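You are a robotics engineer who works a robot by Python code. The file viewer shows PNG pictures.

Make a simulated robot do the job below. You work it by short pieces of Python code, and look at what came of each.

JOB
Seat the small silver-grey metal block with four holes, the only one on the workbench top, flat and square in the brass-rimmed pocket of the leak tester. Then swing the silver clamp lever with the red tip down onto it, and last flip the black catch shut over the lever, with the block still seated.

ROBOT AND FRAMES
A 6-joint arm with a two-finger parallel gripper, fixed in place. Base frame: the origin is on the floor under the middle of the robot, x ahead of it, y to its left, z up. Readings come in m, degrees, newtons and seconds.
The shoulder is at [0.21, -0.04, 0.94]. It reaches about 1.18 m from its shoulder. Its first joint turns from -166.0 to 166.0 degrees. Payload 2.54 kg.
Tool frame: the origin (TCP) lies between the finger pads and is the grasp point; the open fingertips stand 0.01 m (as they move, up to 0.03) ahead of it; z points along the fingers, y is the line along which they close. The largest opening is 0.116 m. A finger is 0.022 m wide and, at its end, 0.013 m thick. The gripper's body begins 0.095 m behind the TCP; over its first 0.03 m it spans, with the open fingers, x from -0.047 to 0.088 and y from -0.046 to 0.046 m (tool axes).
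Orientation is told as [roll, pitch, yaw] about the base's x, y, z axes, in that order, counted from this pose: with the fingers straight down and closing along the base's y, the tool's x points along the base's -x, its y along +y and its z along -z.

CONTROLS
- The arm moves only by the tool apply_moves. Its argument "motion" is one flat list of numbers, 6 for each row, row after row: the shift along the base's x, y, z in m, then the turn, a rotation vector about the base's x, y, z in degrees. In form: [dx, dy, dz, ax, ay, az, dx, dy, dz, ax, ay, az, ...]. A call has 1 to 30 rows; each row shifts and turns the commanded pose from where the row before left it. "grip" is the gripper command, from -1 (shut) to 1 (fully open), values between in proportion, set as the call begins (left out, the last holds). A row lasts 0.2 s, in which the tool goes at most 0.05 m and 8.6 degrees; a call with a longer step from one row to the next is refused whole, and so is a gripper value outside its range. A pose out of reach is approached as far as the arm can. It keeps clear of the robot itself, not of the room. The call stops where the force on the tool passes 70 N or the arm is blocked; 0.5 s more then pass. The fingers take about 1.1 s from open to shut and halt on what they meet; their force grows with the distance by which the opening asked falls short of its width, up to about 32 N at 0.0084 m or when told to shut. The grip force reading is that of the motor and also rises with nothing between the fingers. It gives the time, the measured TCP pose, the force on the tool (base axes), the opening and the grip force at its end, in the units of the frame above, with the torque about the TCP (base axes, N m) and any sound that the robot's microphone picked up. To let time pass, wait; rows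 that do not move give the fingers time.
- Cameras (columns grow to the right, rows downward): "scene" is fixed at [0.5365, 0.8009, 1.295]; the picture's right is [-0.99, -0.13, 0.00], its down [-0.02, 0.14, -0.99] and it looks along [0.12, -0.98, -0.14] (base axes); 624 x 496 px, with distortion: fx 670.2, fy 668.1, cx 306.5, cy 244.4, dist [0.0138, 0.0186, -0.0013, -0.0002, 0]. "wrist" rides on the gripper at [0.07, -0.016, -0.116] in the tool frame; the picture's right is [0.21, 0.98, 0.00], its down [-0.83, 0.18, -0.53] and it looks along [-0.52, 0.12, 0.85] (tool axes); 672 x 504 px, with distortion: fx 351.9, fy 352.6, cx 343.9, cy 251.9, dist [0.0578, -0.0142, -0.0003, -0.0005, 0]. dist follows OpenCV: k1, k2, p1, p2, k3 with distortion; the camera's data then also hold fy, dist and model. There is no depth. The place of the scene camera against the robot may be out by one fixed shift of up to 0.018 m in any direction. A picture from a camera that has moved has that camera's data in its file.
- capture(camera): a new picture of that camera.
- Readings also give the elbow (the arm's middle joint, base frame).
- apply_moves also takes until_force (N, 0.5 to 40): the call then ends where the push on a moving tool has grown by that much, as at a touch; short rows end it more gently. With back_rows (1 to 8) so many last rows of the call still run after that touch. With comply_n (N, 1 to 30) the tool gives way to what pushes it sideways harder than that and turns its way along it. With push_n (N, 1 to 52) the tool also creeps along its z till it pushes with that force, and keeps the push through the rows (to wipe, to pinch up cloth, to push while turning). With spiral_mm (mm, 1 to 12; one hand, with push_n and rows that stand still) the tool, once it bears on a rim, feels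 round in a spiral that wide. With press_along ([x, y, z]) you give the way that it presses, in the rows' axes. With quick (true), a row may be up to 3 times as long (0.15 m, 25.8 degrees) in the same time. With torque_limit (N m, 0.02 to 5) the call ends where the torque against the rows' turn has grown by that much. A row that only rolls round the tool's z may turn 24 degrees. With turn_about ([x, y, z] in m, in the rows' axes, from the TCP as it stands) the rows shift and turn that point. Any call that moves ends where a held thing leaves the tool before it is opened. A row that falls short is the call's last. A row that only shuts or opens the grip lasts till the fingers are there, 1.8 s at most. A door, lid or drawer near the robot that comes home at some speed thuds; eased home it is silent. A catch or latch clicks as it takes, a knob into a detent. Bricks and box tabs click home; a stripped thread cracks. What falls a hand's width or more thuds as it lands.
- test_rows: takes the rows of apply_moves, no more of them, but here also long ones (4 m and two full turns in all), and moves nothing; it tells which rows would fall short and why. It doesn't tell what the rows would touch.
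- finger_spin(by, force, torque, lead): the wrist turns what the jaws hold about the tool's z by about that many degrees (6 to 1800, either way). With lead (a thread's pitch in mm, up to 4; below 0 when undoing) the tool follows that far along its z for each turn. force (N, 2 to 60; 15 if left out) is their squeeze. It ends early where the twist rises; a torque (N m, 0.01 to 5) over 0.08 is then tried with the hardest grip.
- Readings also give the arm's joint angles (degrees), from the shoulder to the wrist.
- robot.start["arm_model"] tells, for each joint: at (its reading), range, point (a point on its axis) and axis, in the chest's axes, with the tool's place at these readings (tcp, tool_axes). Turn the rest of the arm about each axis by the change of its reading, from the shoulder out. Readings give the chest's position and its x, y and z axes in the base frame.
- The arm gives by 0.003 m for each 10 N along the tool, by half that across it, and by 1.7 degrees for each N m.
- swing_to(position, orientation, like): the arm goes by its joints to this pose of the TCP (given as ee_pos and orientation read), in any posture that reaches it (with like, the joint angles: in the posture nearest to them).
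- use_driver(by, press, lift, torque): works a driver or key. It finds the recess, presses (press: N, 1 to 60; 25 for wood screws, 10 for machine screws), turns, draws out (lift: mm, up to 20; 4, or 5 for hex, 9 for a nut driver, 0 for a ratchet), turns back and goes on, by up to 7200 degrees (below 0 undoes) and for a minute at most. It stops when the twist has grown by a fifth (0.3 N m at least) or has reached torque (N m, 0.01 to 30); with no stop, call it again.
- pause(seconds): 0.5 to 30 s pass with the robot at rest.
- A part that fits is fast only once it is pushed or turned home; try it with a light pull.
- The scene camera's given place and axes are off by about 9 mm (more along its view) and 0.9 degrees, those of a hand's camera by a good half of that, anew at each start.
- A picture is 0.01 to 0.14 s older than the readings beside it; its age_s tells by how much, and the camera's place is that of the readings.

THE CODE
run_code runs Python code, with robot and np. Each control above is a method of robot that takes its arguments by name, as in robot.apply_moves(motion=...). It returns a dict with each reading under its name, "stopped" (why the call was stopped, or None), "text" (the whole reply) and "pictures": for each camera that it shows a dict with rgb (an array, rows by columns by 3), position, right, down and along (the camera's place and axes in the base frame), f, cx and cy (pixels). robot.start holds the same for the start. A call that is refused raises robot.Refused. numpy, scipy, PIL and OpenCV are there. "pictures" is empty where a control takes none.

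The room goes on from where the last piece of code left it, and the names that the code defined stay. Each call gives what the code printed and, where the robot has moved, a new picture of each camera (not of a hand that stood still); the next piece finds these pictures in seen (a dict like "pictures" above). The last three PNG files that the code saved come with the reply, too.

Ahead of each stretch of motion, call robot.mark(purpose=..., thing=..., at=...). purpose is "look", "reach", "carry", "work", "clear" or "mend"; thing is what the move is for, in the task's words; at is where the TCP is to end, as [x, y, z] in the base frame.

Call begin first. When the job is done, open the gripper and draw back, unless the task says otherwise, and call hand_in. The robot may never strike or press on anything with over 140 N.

Request:
begin()

```text
The code runs in /workdir/runs/start0.
time_s: 0.0
ee_pos: [0.4033, 0.2174, 1.3507]
orientation: [0.0, 0.0, 0.1]
wrist_force: [-0.6, 0.0, -0.5]
wrist_torque: [0.03, -0.02, 0.02]
width: 0.1161
grasp_force: 0.1
joint angles: [-53.1, -13.5, 0.0, 55.6, 0.0, 90.0, 53.1]
elbow: [0.1492, -0.1207, 1.3741]
chest position: [0.2106, -0.0006, 0.9387]
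chest axes: [[1.0, 0.0, -0.0005], [0.0, 1.0, -0.0001], [0.0005, 0.0001, 1.0]]
at 0 s; pictures: scene, wrist
```

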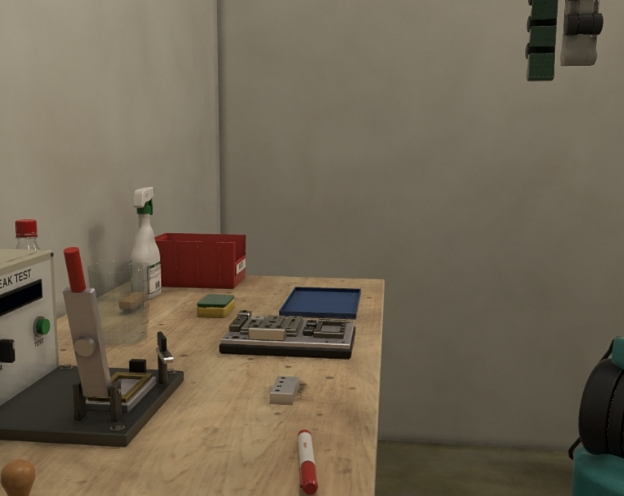

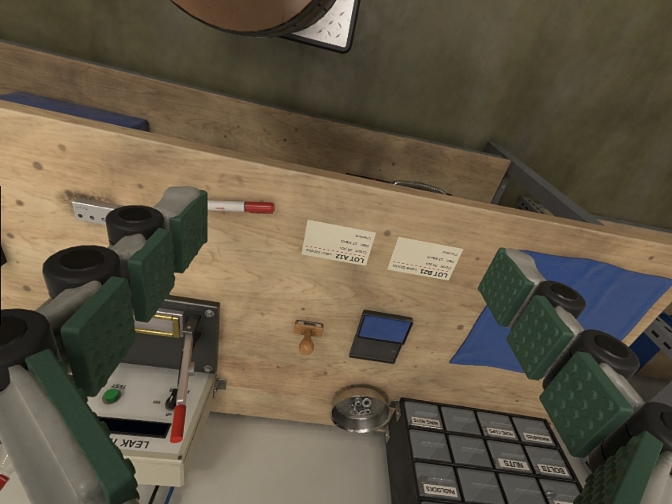

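```python
import numpy as np, cv2
from PIL import Image
s=robot.start
print(s.keys())
for k,v in s.items():
    if k!='pictures': print(k,v)
for c,p in s['pictures'].items():
    print(c,{k:v for k,v in p.items() if k!='rgb'})
def crop(p,box,sc,name):
    im=Image.fromarray(p['rgb'] if isinstance(p,dict) else p).crop(box)
    im=im.resize((int(im.width*sc),int(im.height*sc)),Image.LANCZOS); im.save(name)
crop(s['pictures']['scene'],(0,230,220,460),5,'a.png')
crop(s['pictures']['scene'],(220,300,380,430),6,'b.png')
crop(s['pictures']['wrist'],(40,170,280,480),4,'c.png')
```

```text
dict_keys(['stopped', 'text', 'time_s', 'ee_pos', 'orientation', 'wrist_force', 'wrist_torque', 'width', 'grasp_force', 'joint angles', 'elbow', 'chest position', 'chest axes', 'pictures', 'arm_model'])
stopped None
text time_s: 0.0
ee_pos: [0.4033, 0.2174, 1.3507]
orientation: [0.0, 0.0, 0.1]
wrist_force: [-0.6, 0.0, -0.5]
wrist_torque: [0.03, -0.02, 0.02]
width: 0.1161
grasp_force: 0.1
joint angles: [-53.1, -13.5, 0.0, 55.6, 0.0, 90.0, 53.1]
elbow: [0.1492, -0.1207, 1.3741]
chest position: [0.2106, -0.0006, 0.9387]
chest axes: [[1.0, 0.0, -0.0005], [0.0, 1.0, -0.0001], [0.0005, 0.0001, 1.0]]
time_s 0.0
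ee_pos [0.4033, 0.2174, 1.3507]
orientation [0.0, 0.0, 0.1]
wrist_force [-0.6, 0.0, -0.5]
wrist_torque [0.03, -0.02, 0.02]
width 0.1161
grasp_force 0.1
joint angles [-53.1, -13.5, 0.0, 55.6, 0.0, 90.0, 53.1]
elbow [0.1492, -0.1207, 1.3741]
chest position [0.2106, -0.0006, 0.9387]
chest axes [[1.0, 0.0, -0.0005], [0.0, 1.0, -0.0001], [0.0005, 0.0001, 1.0]]
arm_model {'at': [-53.12, -13.52, 0.0, 55.6, 0.02, 89.98, 53.11], 'range': [[-164.0, 164.0], [-52.0, 84.0], [0.0, 0.0], [28.0, 167.0], [-164.0, 164.0], [-115.0, 115.0], [-172.0, 172.0]], 'point': [[-0.0004, -0.0401, -0.1592], [-0.0005, -0.0401, 0.0008], [-0.0193, -0.0651, 0.1306], [-0.0631, -0.1233, 0.4336], [0.1322, 0.1372, 0.6568], [0.1922, 0.2172, 0.6568], [0.1923, 0.2172, 0.5918]], 'axis': [[0.0005, 0.0001, -1.0], [0.0, 0.0, 0.0], [0.0, 0.0, 0.0], [0.0, 0.0, 0.0], [0.6001, 0.7999, 0.0004], [-0.7999, 0.6001, 0.0], [0.0004, 0.0006, -1.0]], 'slides': [False, False, False, False, False, False, False], 'tcp': [0.1923, 0.2174, 0.4118], 'tool_axes': [[-1.0, -0.0002, -0.0004], [-0.0002, 1.0, 0.0006], [0.0004, 0.0006, -1.0]]}
scene {'position': array([0.5365, 0.8009, 1.295 ]), 'right': array([-0.9921, -0.1251,  0.    ]), 'down': array([-0.0179,  0.1419, -0.9897]), 'along': array([ 0.1238, -0.982 , -0.143 ]), 'f': 670.2, 'cx': 306.5, 'cy': 244.4, 'fy': 668.1, 'dist': array([ 0.0138,  0.0186, -0.0013, -0.0002,  0.    ]), 'model': 'radial', 'age_s': 0.023}
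wrist {'position': array([0.3332, 0.2011, 1.4654]), 'right': array([-0.2152,  0.9766, -0.0011]), 'down': array([0.8256, 0.1825, 0.534 ]), 'along': array([ 0.5216,  0.114 , -0.8455]), 'f': 351.9, 'cx': 343.9, 'cy': 251.9, 'fy': 352.6, 'dist': array([ 0.0578, -0.0142, -0.0003, -0.0005,  0.    ]), 'model': 'radial', 'age_s': 0.032}
at 0 s; pictures: a.png, b.png, c.png
```

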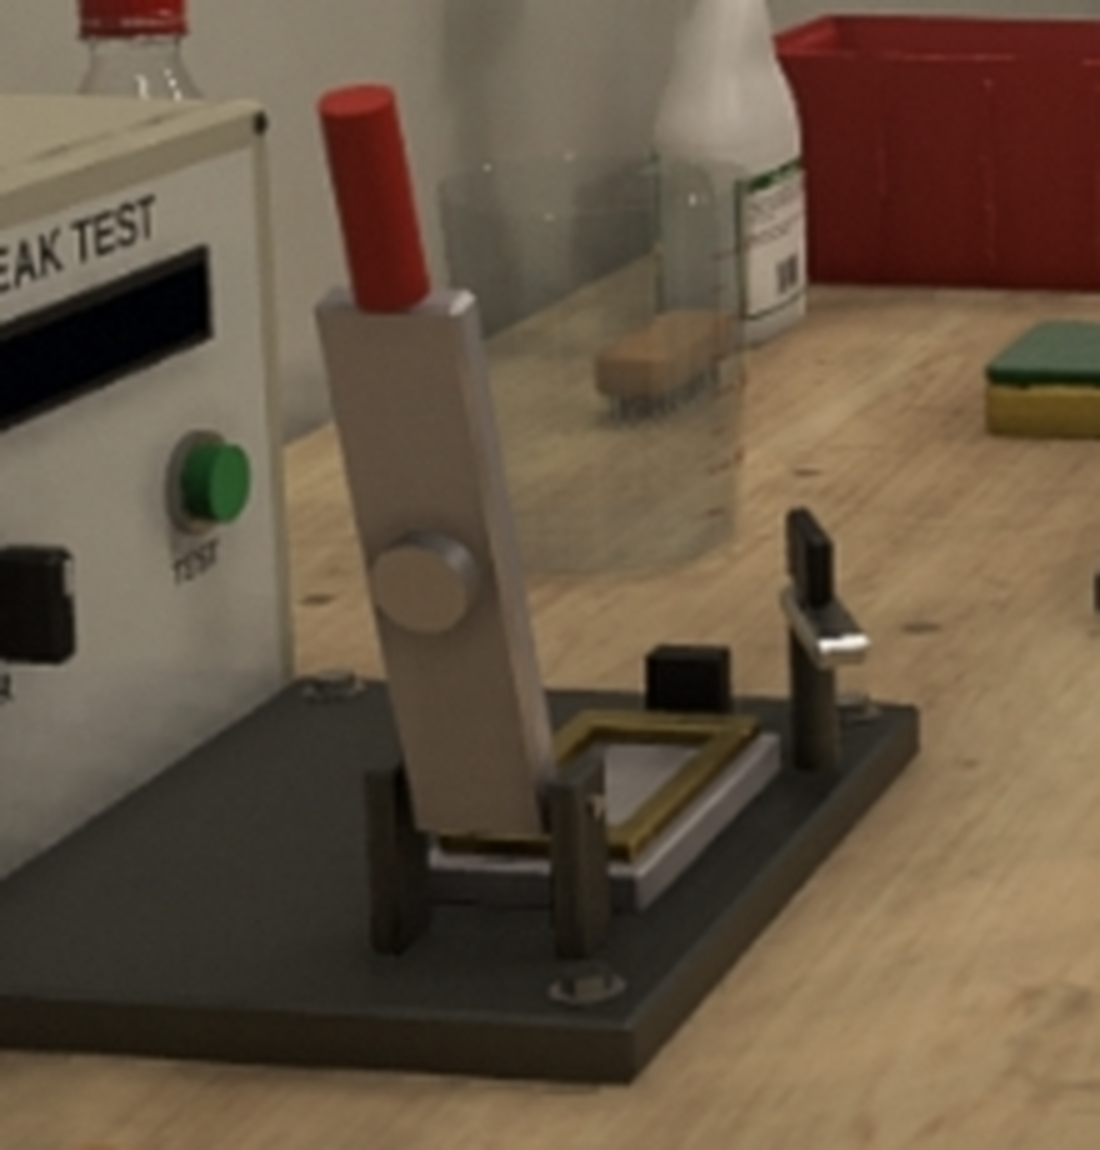

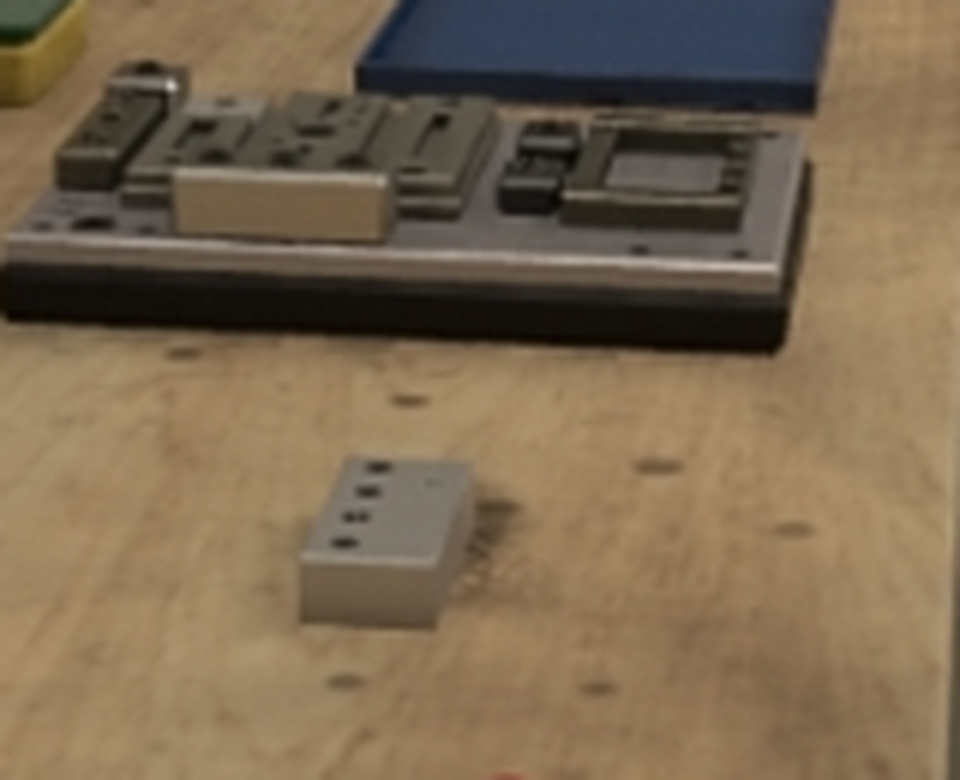

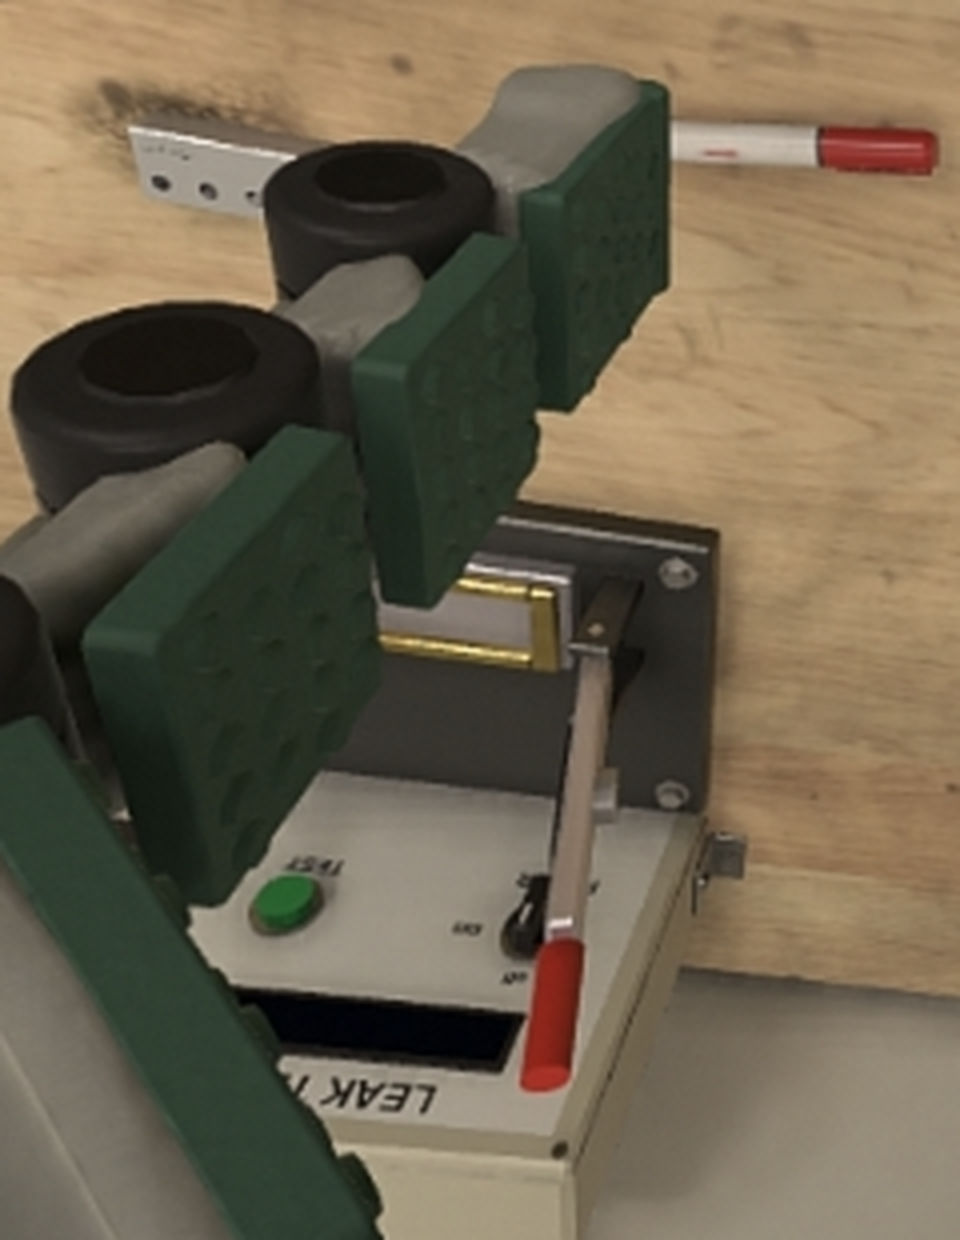

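```python
from scipy.spatial.transform import Rotation as Rot
def Kof(p): return np.array([[p['f'],0,p['cx']],[0,p.get('fy',p['f']),p['cy']],[0,0,1.]])
def Rof(p):
    R=np.array([p['right'],p['down'],p['along']]).T
    U,_,V=np.linalg.svd(R); return U@V
def ray(p,uv):
    n=cv2.undistortPoints(np.array([[uv]],float),Kof(p),np.array(p['dist'],float))[0,0]
    d=Rof(p)@np.array([n[0],n[1],1]); return np.array(p['position'],float),d/np.linalg.norm(d)
def proj(p,X):
    X=np.atleast_2d(np.array(X,float)); c=(X-p['position'])@Rof(p)
    return cv2.projectPoints(c,np.zeros(3),np.zeros(3),Kof(p),np.array(p['dist'],float))[0][:,0]
def tri(obs):
    A=np.zeros((3,3));b=np.zeros(3);rs=[ray(p,uv) for p,uv in obs]
    for o,d in rs:
        M=np.eye(3)-np.outer(d,d);A+=M;b+=M@o
    X=np.linalg.solve(A,b)
    return X,[float(np.linalg.norm(np.cross(X-o,d))) for o,d in rs]
def onz(p,uv,z):
    o,d=ray(p,uv); return o+d*(z-o[2])/d[2]
np.set_printoptions(precision=4,suppress=True)
S0=s['pictures']['scene'];W0=s['pictures']['wrist']
def cp(X,Y,box,sc): return (X/sc+box[0]-0.5,Y/sc+box[1]-0.5)
A=lambda X,Y:cp(X,Y,(0,230),5);B=lambda X,Y:cp(X,Y,(220,300),6);C=lambda X,Y:cp(X,Y,(40,170),4)
pts={'platecorner_top':(A(632,1018),C(716,555)),'platecorner_bot':(A(632,1082),C(719,532)),'bolt':(A(588,982),C(677,574)),'redtip':(A(357,97),C(545,1077)),'hole':(B(378,467),C(161,183)),'hole2':(B(367,491),C(208,190)),'boxcorner':(A(260,122),C(560,1150)),'button':(A(228,482),C(284,903)),'rim near':(A(632,843),C(555,588)),'pin':(A(597,803),C(596,629)),'marker':((310,490),(273,208))}
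for k,(a,b) in pts.items(): print(k,*tri([(S0,a),(W0,b)]))
```

```text
platecorner_top [0.8442 0.061  0.9448] [0.00891559810736341, 0.008915598107363419]
platecorner_bot [0.8464 0.057  0.9264] [0.009014094937789813, 0.00901409493778993]
bolt [0.8624 0.0427 0.9444] [0.009908598777999544, 0.009908598777999626]
redtip [0.8988 0.0703 1.1698] [0.00988773372425589, 0.009887733724255965]
hole [ 0.6875 -0.1599  0.9457] [0.008382506686346162, 0.008382506686346276]
hole2 [ 0.6873 -0.143   0.9453] [0.008622145035850732, 0.008622145035850912]
boxcorner [0.9235 0.0783 1.1722] [0.001110853018718692, 0.0011108530187185878]
button [ 1.0365 -0.1117  1.0248] [0.009382664707382622, 0.009382664707382863]
rim near [ 0.8707 -0.0093  0.9591] [0.0112498063282596, 0.011249806328259459]
pin [0.869  0.0179 0.981 ] [0.010139691299855995, 0.010139691299855588]
marker [0.611  0.1385 0.9311] [0.006100826925300166, 0.00610082692530003]
at 0 s; pictures: none, as the robot has not moved
```

```python
for nm,uv in dict(nl=B(302,560),nr=B(440,562),fr=B(474,462),fl=B(348,457)).items(): print('blk',nm,onz(S0,uv,0.95))
for nm,uv in dict(n=A(632,1018),f=A(918,708),l=A(0,995),fl=A(295,680)).items(): print('plate',nm,onz(S0,uv,0.95))
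for nm,uv in dict(n=A(632,843),f=A(762,717),l=A(440,836),fl=A(585,712)).items(): print('rim',nm,onz(S0,uv,0.966))
for nm,uv in dict(a=C(131,130),b=C(142,197),c=C(262,215),d=C(295,157)).items(): print('blkW',nm,onz(W0,uv,0.94))
for nm,uv in dict(a=C(716,555),b=C(500,521),c=C(705,815),d=C(325,772)).items(): print('plateW',nm,onz(W0,uv,0.94))
R0=np.diag([-1.,1,-1])
def ori2R(o): return Rot.from_euler('xyz',o,degrees=True)
cmd={'p':np.array(s['ee_pos'],float),'R':ori2R(s['orientation'])}
from scipy.interpolate import CubicSpline, PchipInterpolator
from scipy.spatial.transform import Slerp
def plan(wps,vs=0.04,va=7.5,ease=True,start=None):
    st=start or cmd
    P=[st['p']]+[np.array(w[0],float) for w in wps]
    Rs=[st['R']]+[w[1] if isinstance(w[1],Rot) else ori2R(w[1]) for w in wps]
    t=[0]
    for i in range(1,len(P)):
        t.append(t[-1]+max(np.linalg.norm(P[i]-P[i-1])/vs,np.degrees((Rs[i]*Rs[i-1].inv()).magnitude())/va,1e-3))
    t=np.array(t);sp=PchipInterpolator(t,np.array(P));sl=Slerp(t,Rot.concatenate(Rs))
    n=max(1,int(np.ceil(t[-1]))+(1 if ease and t[-1]>1.5 else 0))
    while True:
        w=np.ones(n)
        if ease and n>=3: w[0]=0.55;w[-1]=0.45
        u=np.clip(np.r_[0,np.cumsum(w)]/w.sum()*t[-1],0,t[-1])
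        PP=sp(u);RR=sl(u)
        rows=np.array([np.r_[PP[i+1]-PP[i],(RR[i+1]*RR[i].inv()).as_rotvec(degrees=True)] for i in range(n)])
        if np.linalg.norm(rows[:,:3],axis=1).max()<0.049 and np.linalg.norm(rows[:,3:],axis=1).max()<8.5: break
        n+=1
    return rows,P[-1],Rs[-1]
log=[s]
def go(wps,vs=0.04,va=7.5,ease=True,**kw):
    rows,p,R=plan(wps,vs,va,ease)
    r=robot.apply_moves(motion=[float(x) for x in rows.ravel()],**kw)
    if r['stopped']: cmd['p']=np.array(r['ee_pos'],float);cmd['R']=ori2R(r['orientation'])
    else: cmd['p']=p;cmd['R']=R
    log.append(r);print(r['text']);return r
def toolR(o): return (o if isinstance(o,Rot) else ori2R(o)).as_matrix()@R0
Tcam=toolR(s['orientation']).T@(W0['position']-np.array(s['ee_pos']));Rcam=toolR(s['orientation']).T@Rof(W0)
print(Tcam,Rcam)
def fakecam(p,o):
    R=toolR(o);q=dict(W0);q['position']=np.array(p)+R@Tcam;M=R@Rcam;q['right'],q['down'],q['along']=M.T;return q
for p,o in [((0.58,-0.09,1.24),(0,0,10)),((0.62,-0.12,1.2),(0,0,15)),((0.66,-0.135,1.12),(0,0,50)),((0.68,-0.135,1.04),(0,0,90))]:
    print(p,o,proj(fakecam(p,o),[(0.68,-0.135,0.945),(0.89,-0.05,0.96),(0.85,-0.14,1.0),(0.9,0.07,1.17)]).round().tolist())
rows,_,_=plan([((0.58,-0.09,1.24),(0,0,10)),((0.68,-0.135,1.04),(0,0,90))])
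print(robot.test_rows(motion=rows.ravel().tolist())['text'])
crop(S0,(500,0,624,100),8,'a.png')
```

```text
blk nl [ 0.702  -0.0961  0.95  ]
blk nr [ 0.6694 -0.0989  0.95  ]
blk fr [ 0.671  -0.1691  0.95  ]
blk fl [ 0.7033 -0.1688  0.95  ]
plate n [0.8516 0.0587 0.95  ]
plate f [ 0.8526 -0.1715  0.95  ]
plate l [1.0115 0.064  0.95  ]
plate fl [ 1.0577 -0.1737  0.95  ]
rim n [ 0.8798 -0.0122  0.966 ]
rim f [ 0.881 -0.113  0.966]
rim l [ 0.9324 -0.0109  0.966 ]
rim fl [ 0.9344 -0.1109  0.966 ]
blkW a [ 0.6592 -0.1669  0.94  ]
blkW b [ 0.6896 -0.1681  0.94  ]
blkW c [ 0.6879 -0.1234  0.94  ]
blkW d [ 0.6575 -0.1074  0.94  ]
plateW a [0.8365 0.0615 0.94  ]
plateW b [ 0.8359 -0.038   0.94  ]
plateW c [1.0293 0.0627 0.94  ]
plateW d [ 1.0331 -0.1337  0.94  ]
[ 0.0701 -0.0162 -0.1147] [[ 0.2135 -0.8259 -0.5218]
 [ 0.9769  0.1811  0.1131]
 [ 0.0011 -0.534   0.8455]]
(0.58, -0.09, 1.24) (0, 0, 10) [[279.0, 173.0], [291.0, 322.0], [231.0, 303.0], [370.0, 499.0]]
(0.62, -0.12, 1.2) (0, 0, 15) [[307.0, 160.0], [300.0, 326.0], [238.0, 302.0], [388.0, 538.0]]
(0.66, -0.135, 1.12) (0, 0, 50) [[324.0, 146.0], [186.0, 318.0], [128.0, 260.0], [171.0, 659.0]]
(0.68, -0.135, 1.04) (0, 0, 90) [[346.0, 168.0], [-21.0, 234.0], [-69.0, 109.0], [54.0, 473.0]]
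every row is in reach
at 0 s; pictures: scene, wrist, a.png
```

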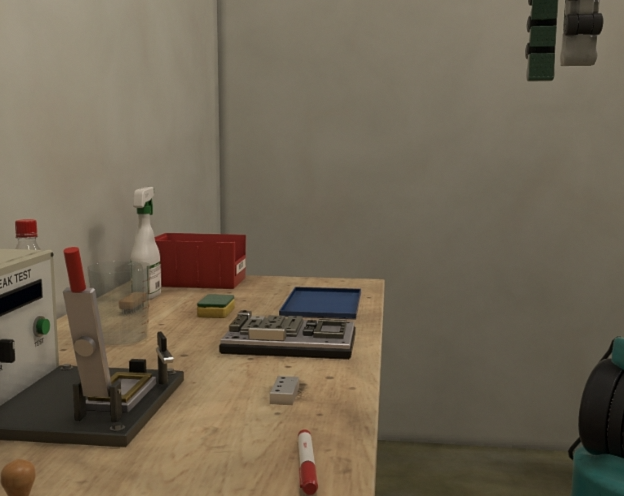

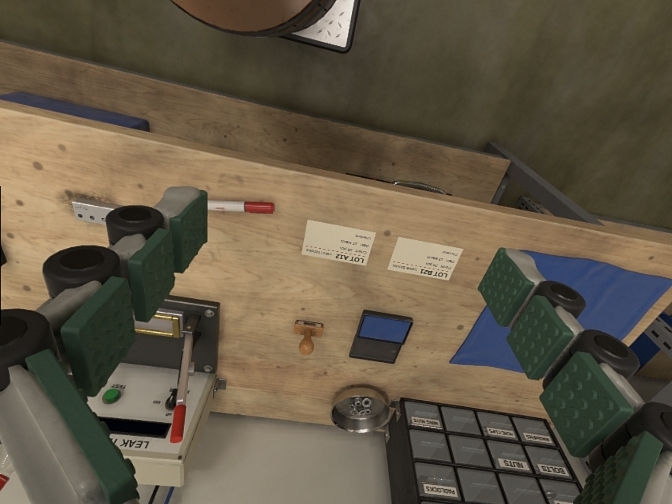

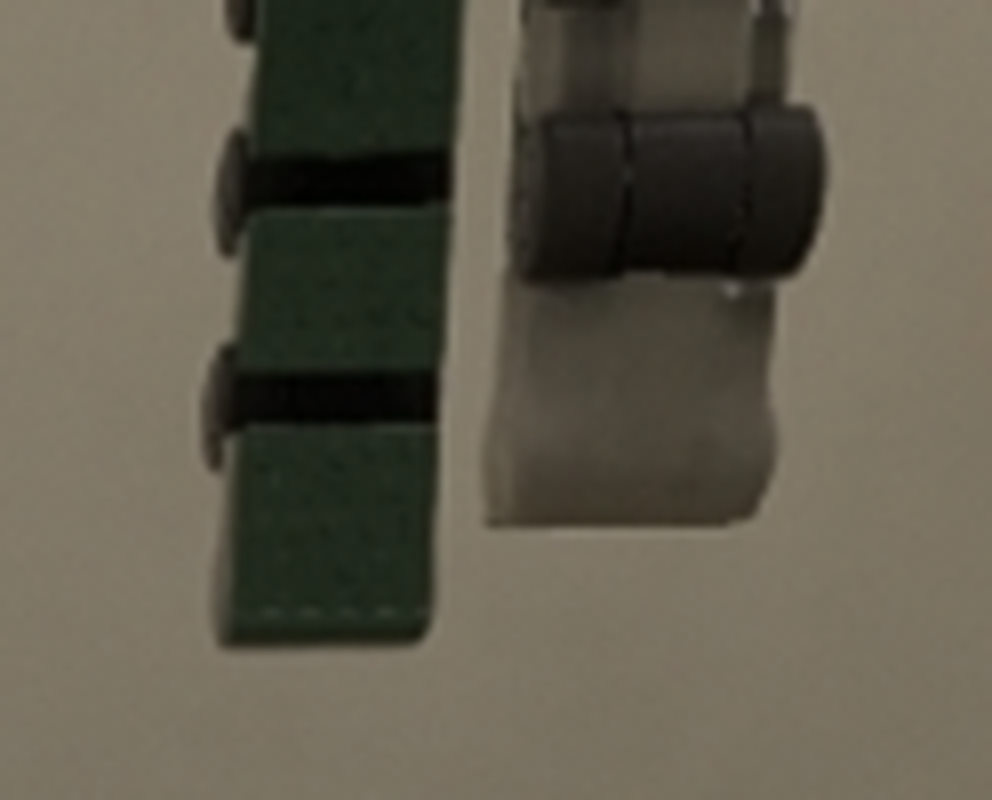

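```python
robot.mark(purpose="reach",thing="small silver-grey metal block",at=[0.675,-0.135,0.955])
r=go([((0.62,-0.09,1.18),(0,0,22))])
print(r['pictures'].keys())
P1=r['pictures']
```

```text
time_s: 3.0
ee_pos: [0.621, -0.0917, 1.1791]
orientation: [0.0, 0.0, 21.9]
wrist_force: [-1.1, 0.0, 0.4]
wrist_torque: [0.01, 0.01, 0.0]
width: 0.1161
grasp_force: 0.1
joint angles: [7.2, -10.2, 0.0, 83.1, 0.0, 89.9, -29.1]
elbow: [0.1319, -0.0307, 1.3793]
joints allow a turn about the tool's z of: [200.0, -140.0]
chest position: [0.2107, -0.001, 0.9387]
chest axes: [[1.0, 0.0, -0.0006], [0.0, 1.0, 0.0003], [0.0006, -0.0003, 1.0]]
dict_keys([])
at 3 s; pictures: scene, wrist
```

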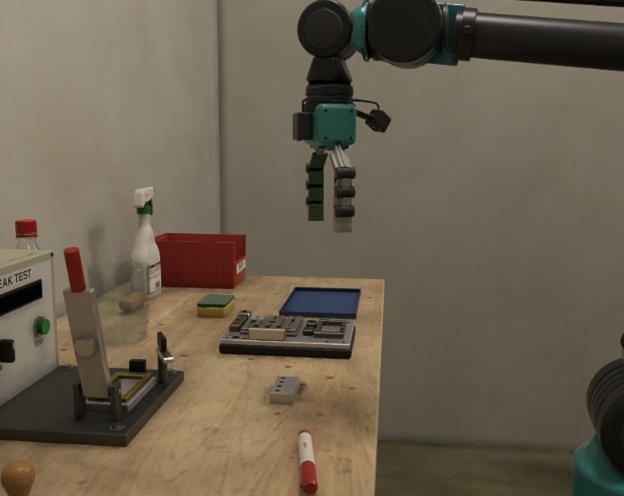

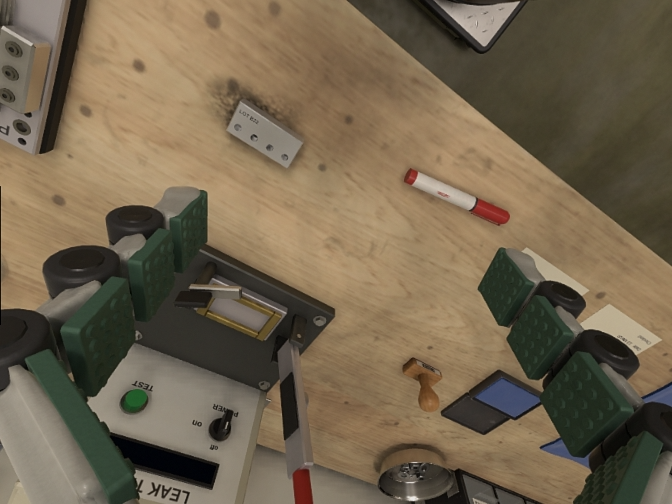

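```python
def snap(cam,n=4):
    ps=[robot.capture(camera=cam) for _ in range(n)]
    p=dict(ps[0]['pictures'][cam]);p['rgb']=np.mean([q['pictures'][cam]['rgb'].astype(float) for q in ps],0).round().astype(np.uint8)
    return p
W1=snap('wrist');S1=snap('scene')
print({k:v for k,v in W1.items() if k!='rgb'})
print(robot.capture(camera='wrist')['text'])
crop(W1,(150,230,350,400),6,'a.png');crop(W1,(210,85,320,180),9,'b.png');crop(S1,(60,320,200,450),8,'c.png')
```

```text
{'position': array([ 0.5614, -0.1331,  1.2944]), 'right': array([-0.5648,  0.8252, -0.001 ]), 'down': array([0.6966, 0.4774, 0.5355]), 'along': array([ 0.4424,  0.3017, -0.8445]), 'f': 351.9, 'cx': 343.9, 'cy': 251.9, 'fy': 352.6, 'dist': array([ 0.0578, -0.0142, -0.0003, -0.0005,  0.    ]), 'model': 'radial', 'age_s': 0.017}
taken
at 3 s; pictures: a.png, b.png, c.png
```

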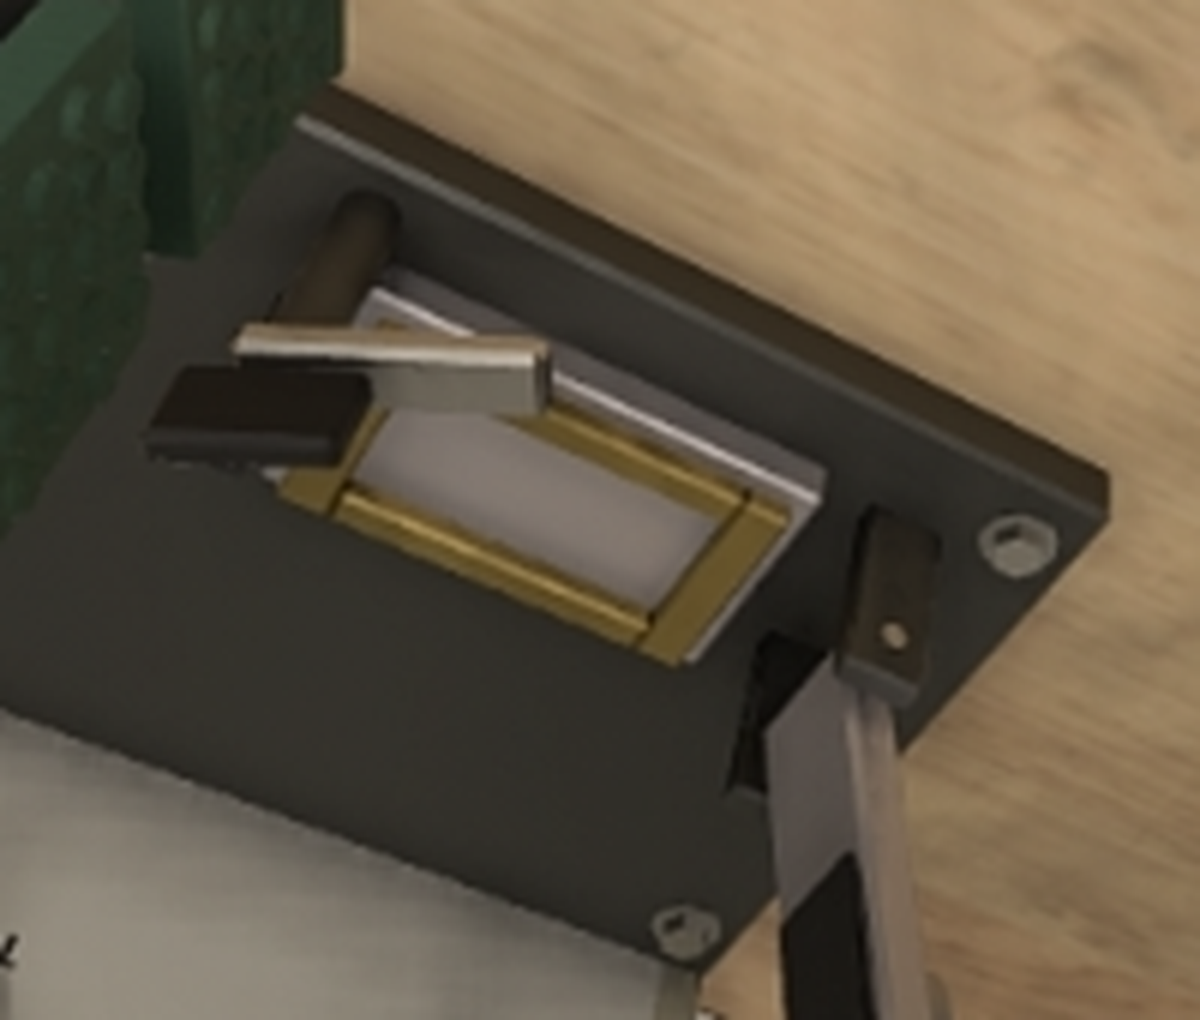

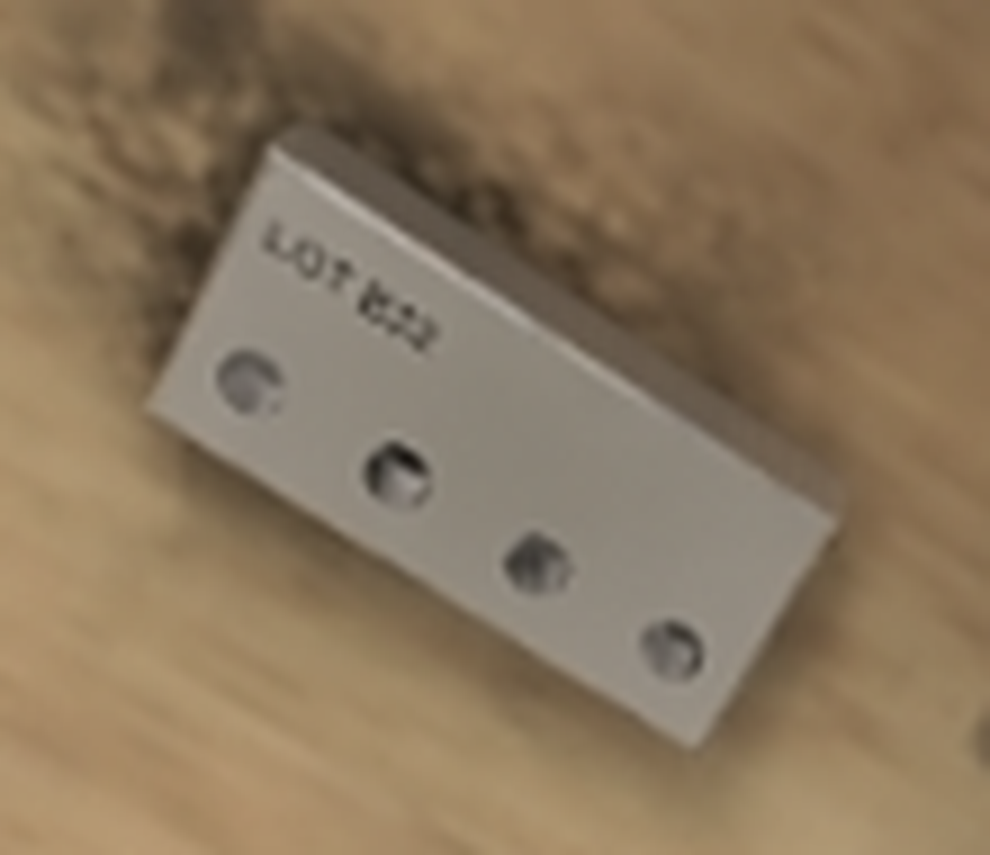

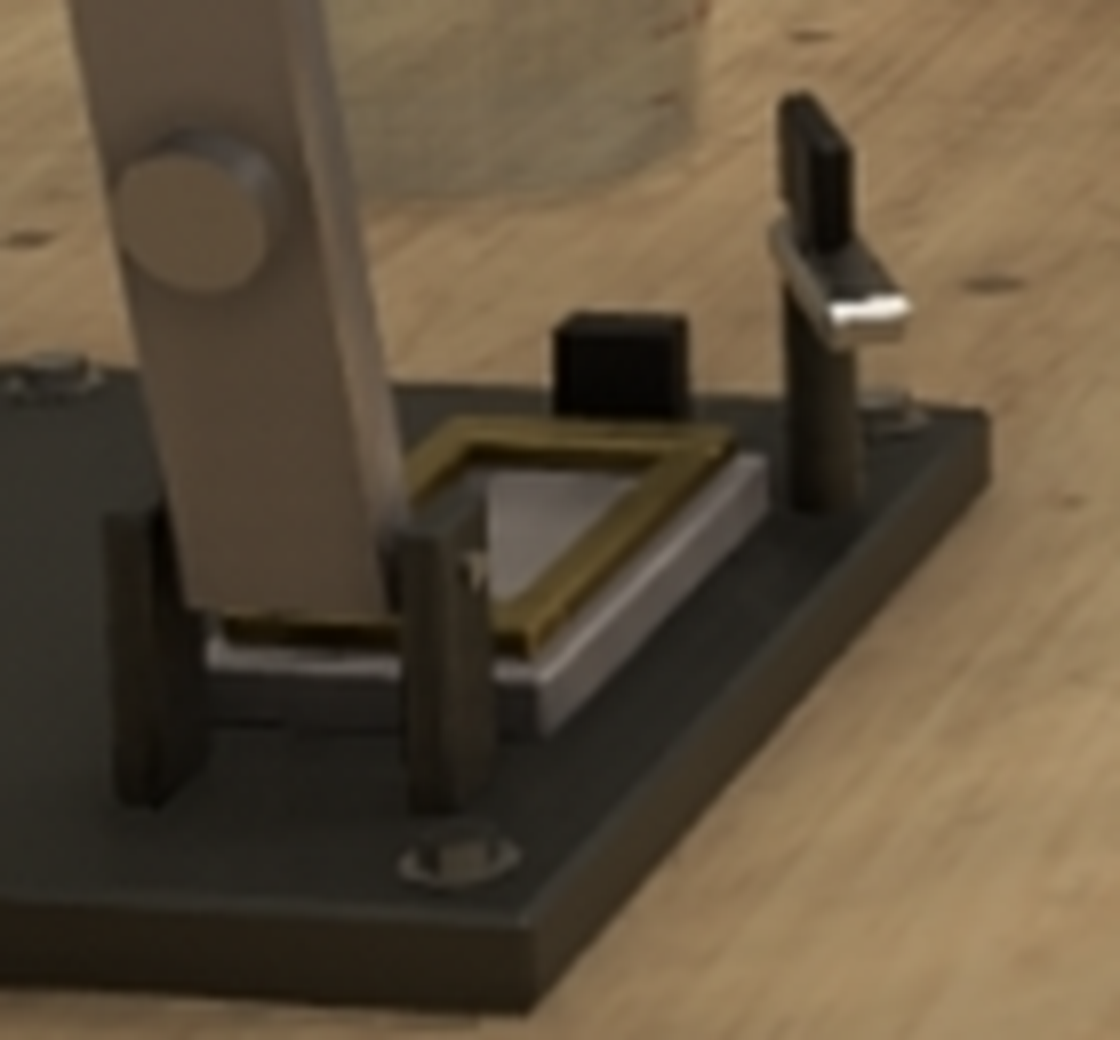

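```python
A1=lambda X,Y:cp(X,Y,(150,230),6);B1=lambda X,Y:cp(X,Y,(210,85),9);C1=lambda X,Y:cp(X,Y,(60,320),8)
print(tri([(W0,C(161,183)),(W1,B1(251,383))]),tri([(W0,C(677,574)),(W1,A1(1018,546))]))
for uv in [(272,148),(838,522),(695,750),(146,408)]: print(onz(W1,B1(*uv),0.942))
r1=r
r2=go([((0.658,-0.122,1.09),(0,0,58))],grip=0.15)
W2=snap('wrist');S2=snap('scene')
r3=go([((0.674,-0.135,1.02),(0,0,90))])
W3=snap('wrist');S3=snap('scene')
```

```text
(array([ 0.6949, -0.1738,  0.9196]), [7.133684248733029e-05, 7.1336842487179e-05]) (array([0.8737, 0.0373, 0.9192]), [0.0002799431766777879, 0.0002799431766776357])
[ 0.6646 -0.1793  0.942 ]
[ 0.6639 -0.1127  0.942 ]
[ 0.6951 -0.1131  0.942 ]
[ 0.6957 -0.1794  0.942 ]
time_s: 5.2
ee_pos: [0.6575, -0.1224, 1.09]
orientation: [0.3, -0.1, 57.8]
wrist_force: [0.0, -0.6, 0.1]
wrist_torque: [0.05, -0.02, 0.0]
width: 0.0668
grasp_force: 0.1
joint angles: [10.4, -4.7, 0.0, 97.0, 0.2, 90.2, -68.2]
elbow: [0.174, -0.0299, 1.386]
joints allow a turn about the tool's z of: [240.0, -100.0]
chest position: [0.2107, -0.0011, 0.9387]
chest axes: [[1.0, 0.0, -0.0007], [0.0, 1.0, 0.0004], [0.0007, -0.0004, 1.0]]
time_s: 6.8
ee_pos: [0.6734, -0.1334, 1.0202]
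orientation: [0.1, -0.2, 90.0]
wrist_force: [-0.8, 0.2, 0.2]
wrist_torque: [-0.01, 0.0, 0.03]
width: 0.0668
grasp_force: 0.0
joint angles: [11.5, -0.4, 0.0, 107.6, 0.0, 90.1, -101.5]
elbow: [0.2077, -0.0378, 1.3837]
joints allow a turn about the tool's z of: [270.0, -70.0]
chest position: [0.2108, -0.0011, 0.9387]
chest axes: [[1.0, 0.0, -0.0007], [0.0, 1.0, 0.0004], [0.0007, -0.0004, 1.0]]
at 7 s; pictures: scene, wrist
```

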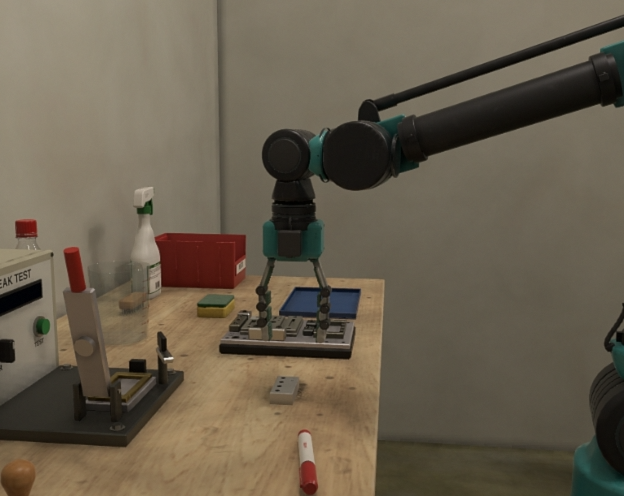

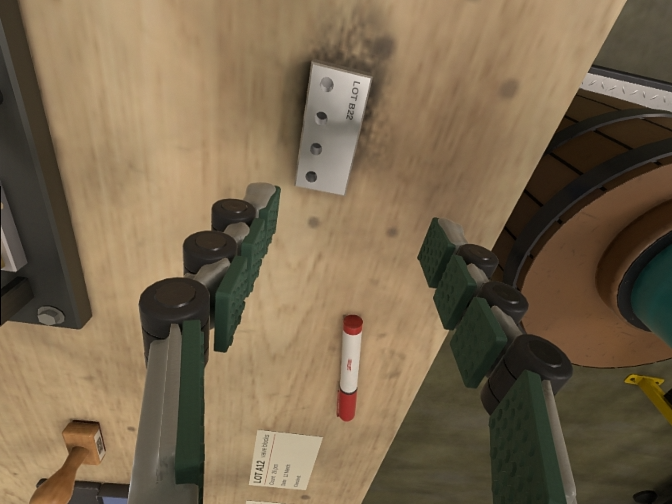

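```python
def ortho(p,z,x0,x1,y0,y1,res):
    xs=np.arange(x0,x1,res);ys=np.arange(y0,y1,res)
    X,Y=np.meshgrid(xs,ys,indexing='ij')
    Pw=np.stack([X,Y,np.full_like(X,z)],-1).reshape(-1,3)
    c=(Pw-p['position'])@Rof(p)
    x=c[:,0]/c[:,2];y=c[:,1]/c[:,2];r2=x*x+y*y;k1,k2,p1,p2,_=p['dist']
    d=1+k1*r2+k2*r2*r2
    u=p['f']*(x*d+2*p1*x*y+p2*(r2+2*x*x))+p['cx'];v=p['fy']*(y*d+p1*(r2+2*y*y)+2*p2*x*y)+p['cy']
    bad=(c[:,2]<=0)|(r2>2.2);u[bad]=-10;v[bad]=-10
    return cv2.remap(p['rgb'],u.reshape(X.shape).astype(np.float32),v.reshape(X.shape).astype(np.float32),cv2.INTER_CUBIC)
W0a=W0
Ws=[W0,W1,W2,W3]
box=(0.56,1.06,-0.3,0.35)
os_=[ortho(w,0.90,*box,0.001) for w in Ws]
Image.fromarray(np.vstack([np.hstack(os_[:2]),np.hstack(os_[2:])])).save('a.png')
crop(W2,(0,0,672,504),2,'b.png');crop(S3,(230,200,360,420),5,'c.png')
```

```text
at 7 s; pictures: a.png, b.png, c.png
```

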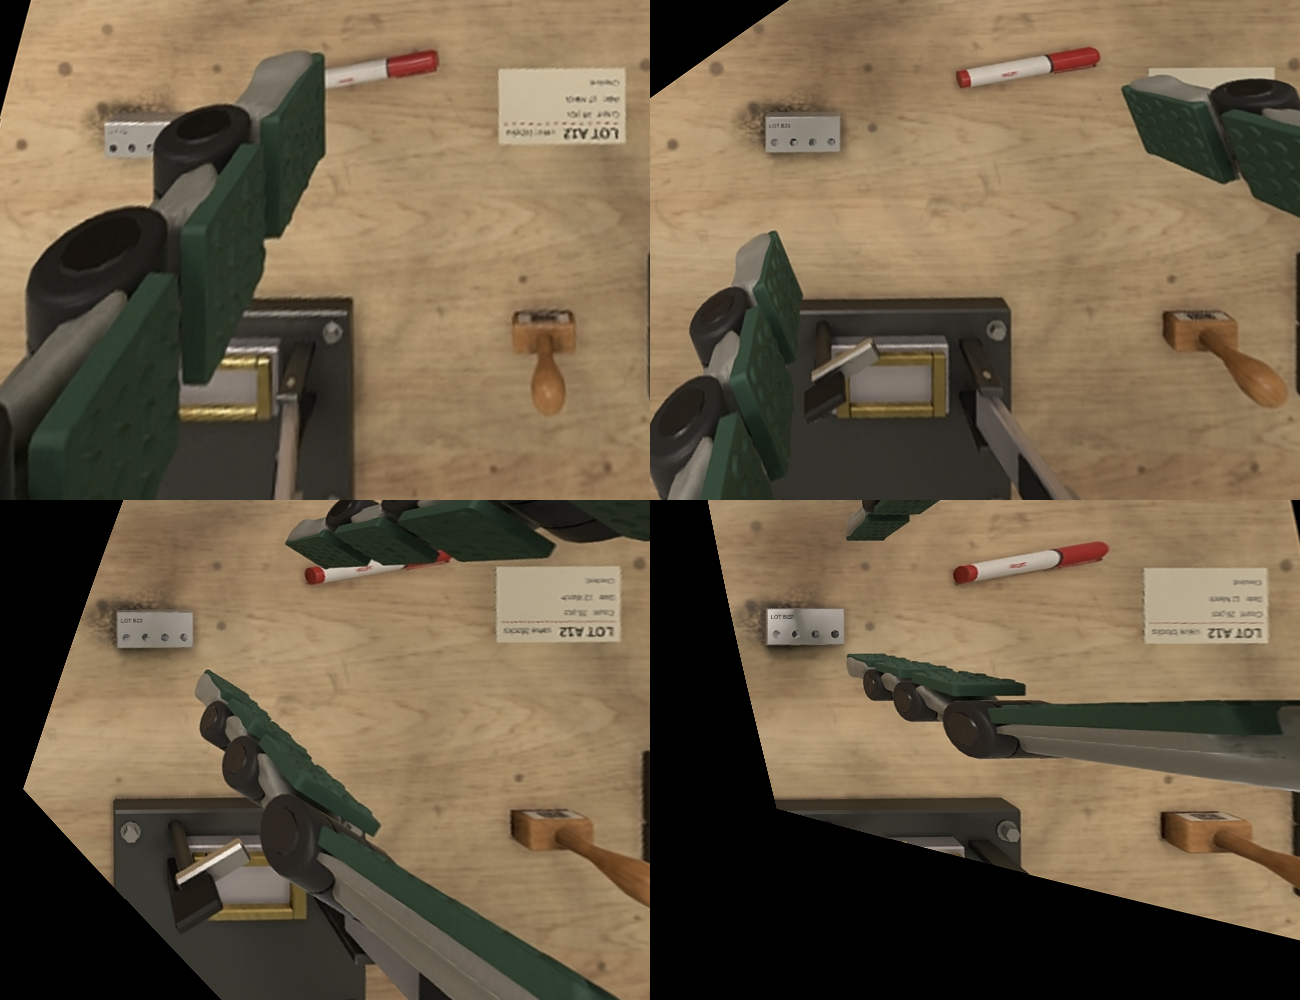

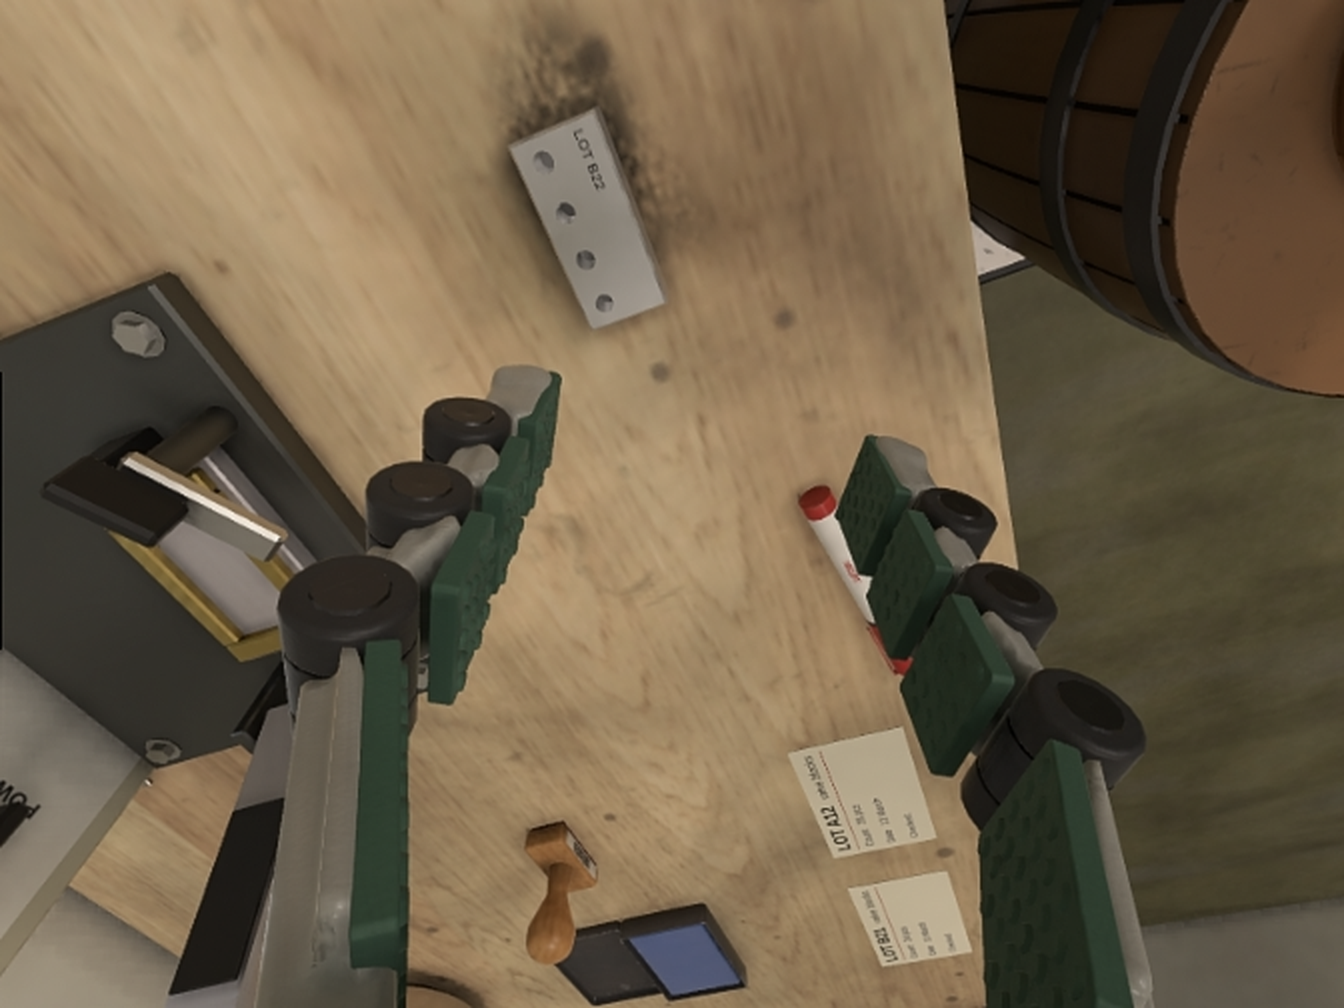

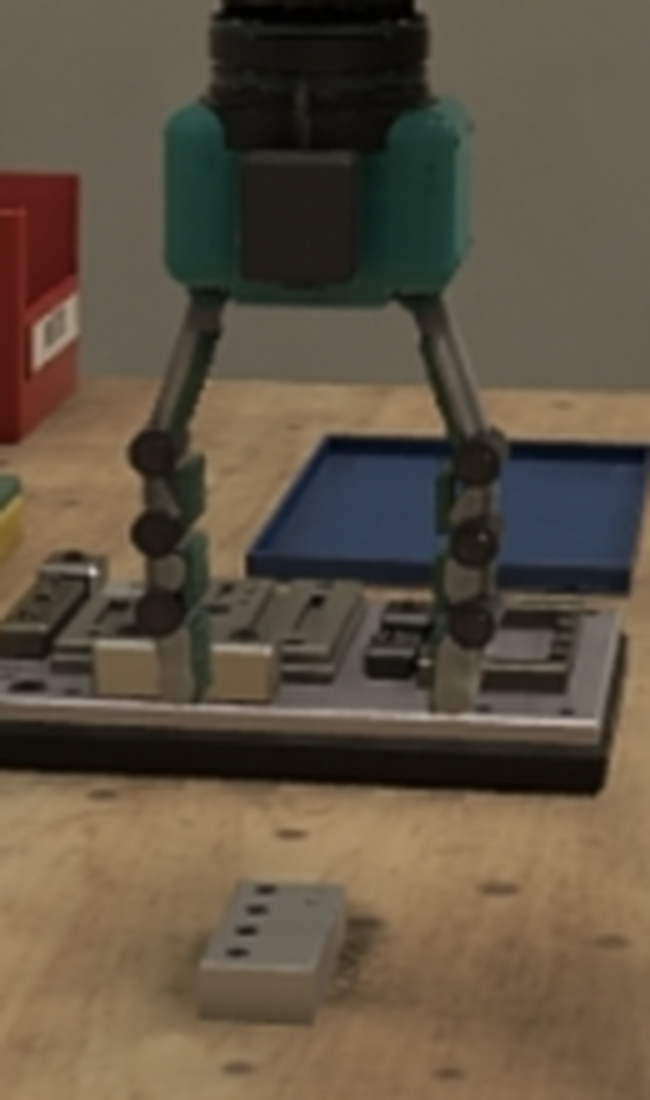

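```python
from scipy.optimize import least_squares
def hp(im):
    g=cv2.cvtColor(im,cv2.COLOR_RGB2GRAY).astype(np.float32)
    return cv2.GaussianBlur(g,(0,0),1.0)-cv2.GaussianBlur(g,(0,0),6)
def woodmask(im):
    f=im.astype(int);m=(f[...,0]>95)&(f[...,0]-f[...,2]>22)&(f[...,0]-f[...,1]<48)&(f[...,0]>f[...,1])
    m=cv2.morphologyEx(m.astype(np.uint8),cv2.MORPH_CLOSE,np.ones((7,7),np.uint8))
    return cv2.erode(m,np.ones((11,11),np.uint8))
def match(pa,pb,z,box=(0.57,1.1,-0.35,0.4),h=16,sr=12,thr=0.75):
    a=ortho(pa,z,*box,0.001);b=ortho(pb,z,*box,0.001)
    ma,mb=woodmask(a),woodmask(b);ga,gb=hp(a),hp(b);out=[]
    for i in range(h+sr,a.shape[0]-h-sr,14):
        for j in range(h+sr,a.shape[1]-h-sr,14):
            if not ma[i-h:i+h+1,j-h:j+h+1].all() or not mb[i-h:i+h+1,j-h:j+h+1].all(): continue
            t=ga[i-h:i+h+1,j-h:j+h+1]
            c=cv2.matchTemplate(gb[i-h-sr:i+h+sr+1,j-h-sr:j+h+sr+1],t,cv2.TM_CCOEFF_NORMED)
            k=np.unravel_index(c.argmax(),c.shape)
            if c[k]<thr or min(k)<1 or max(k)>2*sr-1: continue
            n=c[k[0]-1:k[0]+2,k[1]-1:k[1]+2]
            g=np.array([n[2,1]-n[0,1],n[1,2]-n[1,0]])/2
            H=np.array([[n[2,1]+n[0,1]-2*n[1,1],(n[2,2]+n[0,0]-n[0,2]-n[2,0])/4],[0,n[1,2]+n[1,0]-2*n[1,1]]]);H[1,0]=H[0,1]
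            if np.linalg.eigvalsh(H).max()>-0.02: continue
            d=np.array(k)-sr-np.linalg.solve(H,g)
            Xa=[box[0]+i*.001,box[2]+j*.001,z];Xb=[Xa[0]+d[0]*.001,Xa[1]+d[1]*.001,z]
            out.append((proj(pa,Xa)[0],proj(pb,Xb)[0]))
    return np.array(out)
def corr(p,e):
    q=dict(p);R=Rof(p);q['position']=p['position']+R@e[:3];M=R@Rot.from_rotvec(e[3:6]).as_matrix();q['right'],q['down'],q['along']=M.T;return q
def onzN(p,uv,z):
    n=cv2.undistortPoints(np.array(uv,float).reshape(-1,1,2),Kof(p),np.array(p['dist'],float))[:,0]
    d=np.c_[n,np.ones(len(n))]@Rof(p).T;o=p['position'];return o+d*((z-o[2])/d[:,2])[:,None]
M={}
for i in range(4):
    for j in range(i+1,4):
        M[i,j]=match(Ws[i],Ws[j],0.9);print(i,j,len(M[i,j]))
def res(x):
    cs=[corr(w,x[:6]) for w in Ws];o=[]
    for (i,j),m in M.items():
        if len(m): o.append(((onzN(cs[i],m[:,0],x[6])-onzN(cs[j],m[:,1],x[6]))[:,:2]*1000/0.5).ravel())
    o.append(x[:3]/0.004);o.append(x[3:6]/0.008)
    return np.concatenate(o)
f=least_squares(res,np.r_[np.zeros(6),0.9],loss='soft_l1',x_scale=0.001)
print(f.x,np.degrees(f.x[3:6]),np.std(res(np.r_[np.zeros(6),0.9]))*.5,np.std(f.fun)*.5,np.median(abs(f.fun))*.5)
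print(np.sqrt(np.diag(np.linalg.inv(f.jac.T@f.jac))))
eW=f.x[:6];zb=f.x[6]
cs=[corr(w,eW) for w in Ws]
for (i,j),m in M.items(): print(i,j,np.median(onzN(cs[i],m[:,0],zb)-onzN(cs[j],m[:,1],zb),0)*1000)
crop(W3,(270,45,400,210),7,'a.png');crop(W2,(235,40,355,180),8,'b.png');crop(W2,(10,190,170,340),7,'c.png')
```

```text
0 1 485
0 2 374
0 3 192
1 2 356
1 3 194
2 3 226
[-0.0055  0.0812 -0.1306 -0.0085  0.0016  0.0027  1.0569] [-0.4891  0.0943  0.1557] 1.6923504866119734 0.6654601363743692 0.29661232153255224
[0.0001 0.0031 0.0049 0.0001 0.0001 0.0001 0.0058]
0 1 [ 0.0642 -0.3065  0.    ]
0 2 [0.2296 0.2791 0.    ]
0 3 [-0.3495 -0.2102  0.    ]
1 2 [0.241  0.4017 0.    ]
1 3 [-0.0555 -0.6414  0.    ]
2 3 [-0.4568 -0.4836  0.    ]
at 7 s; pictures: a.png, b.png, c.png
```

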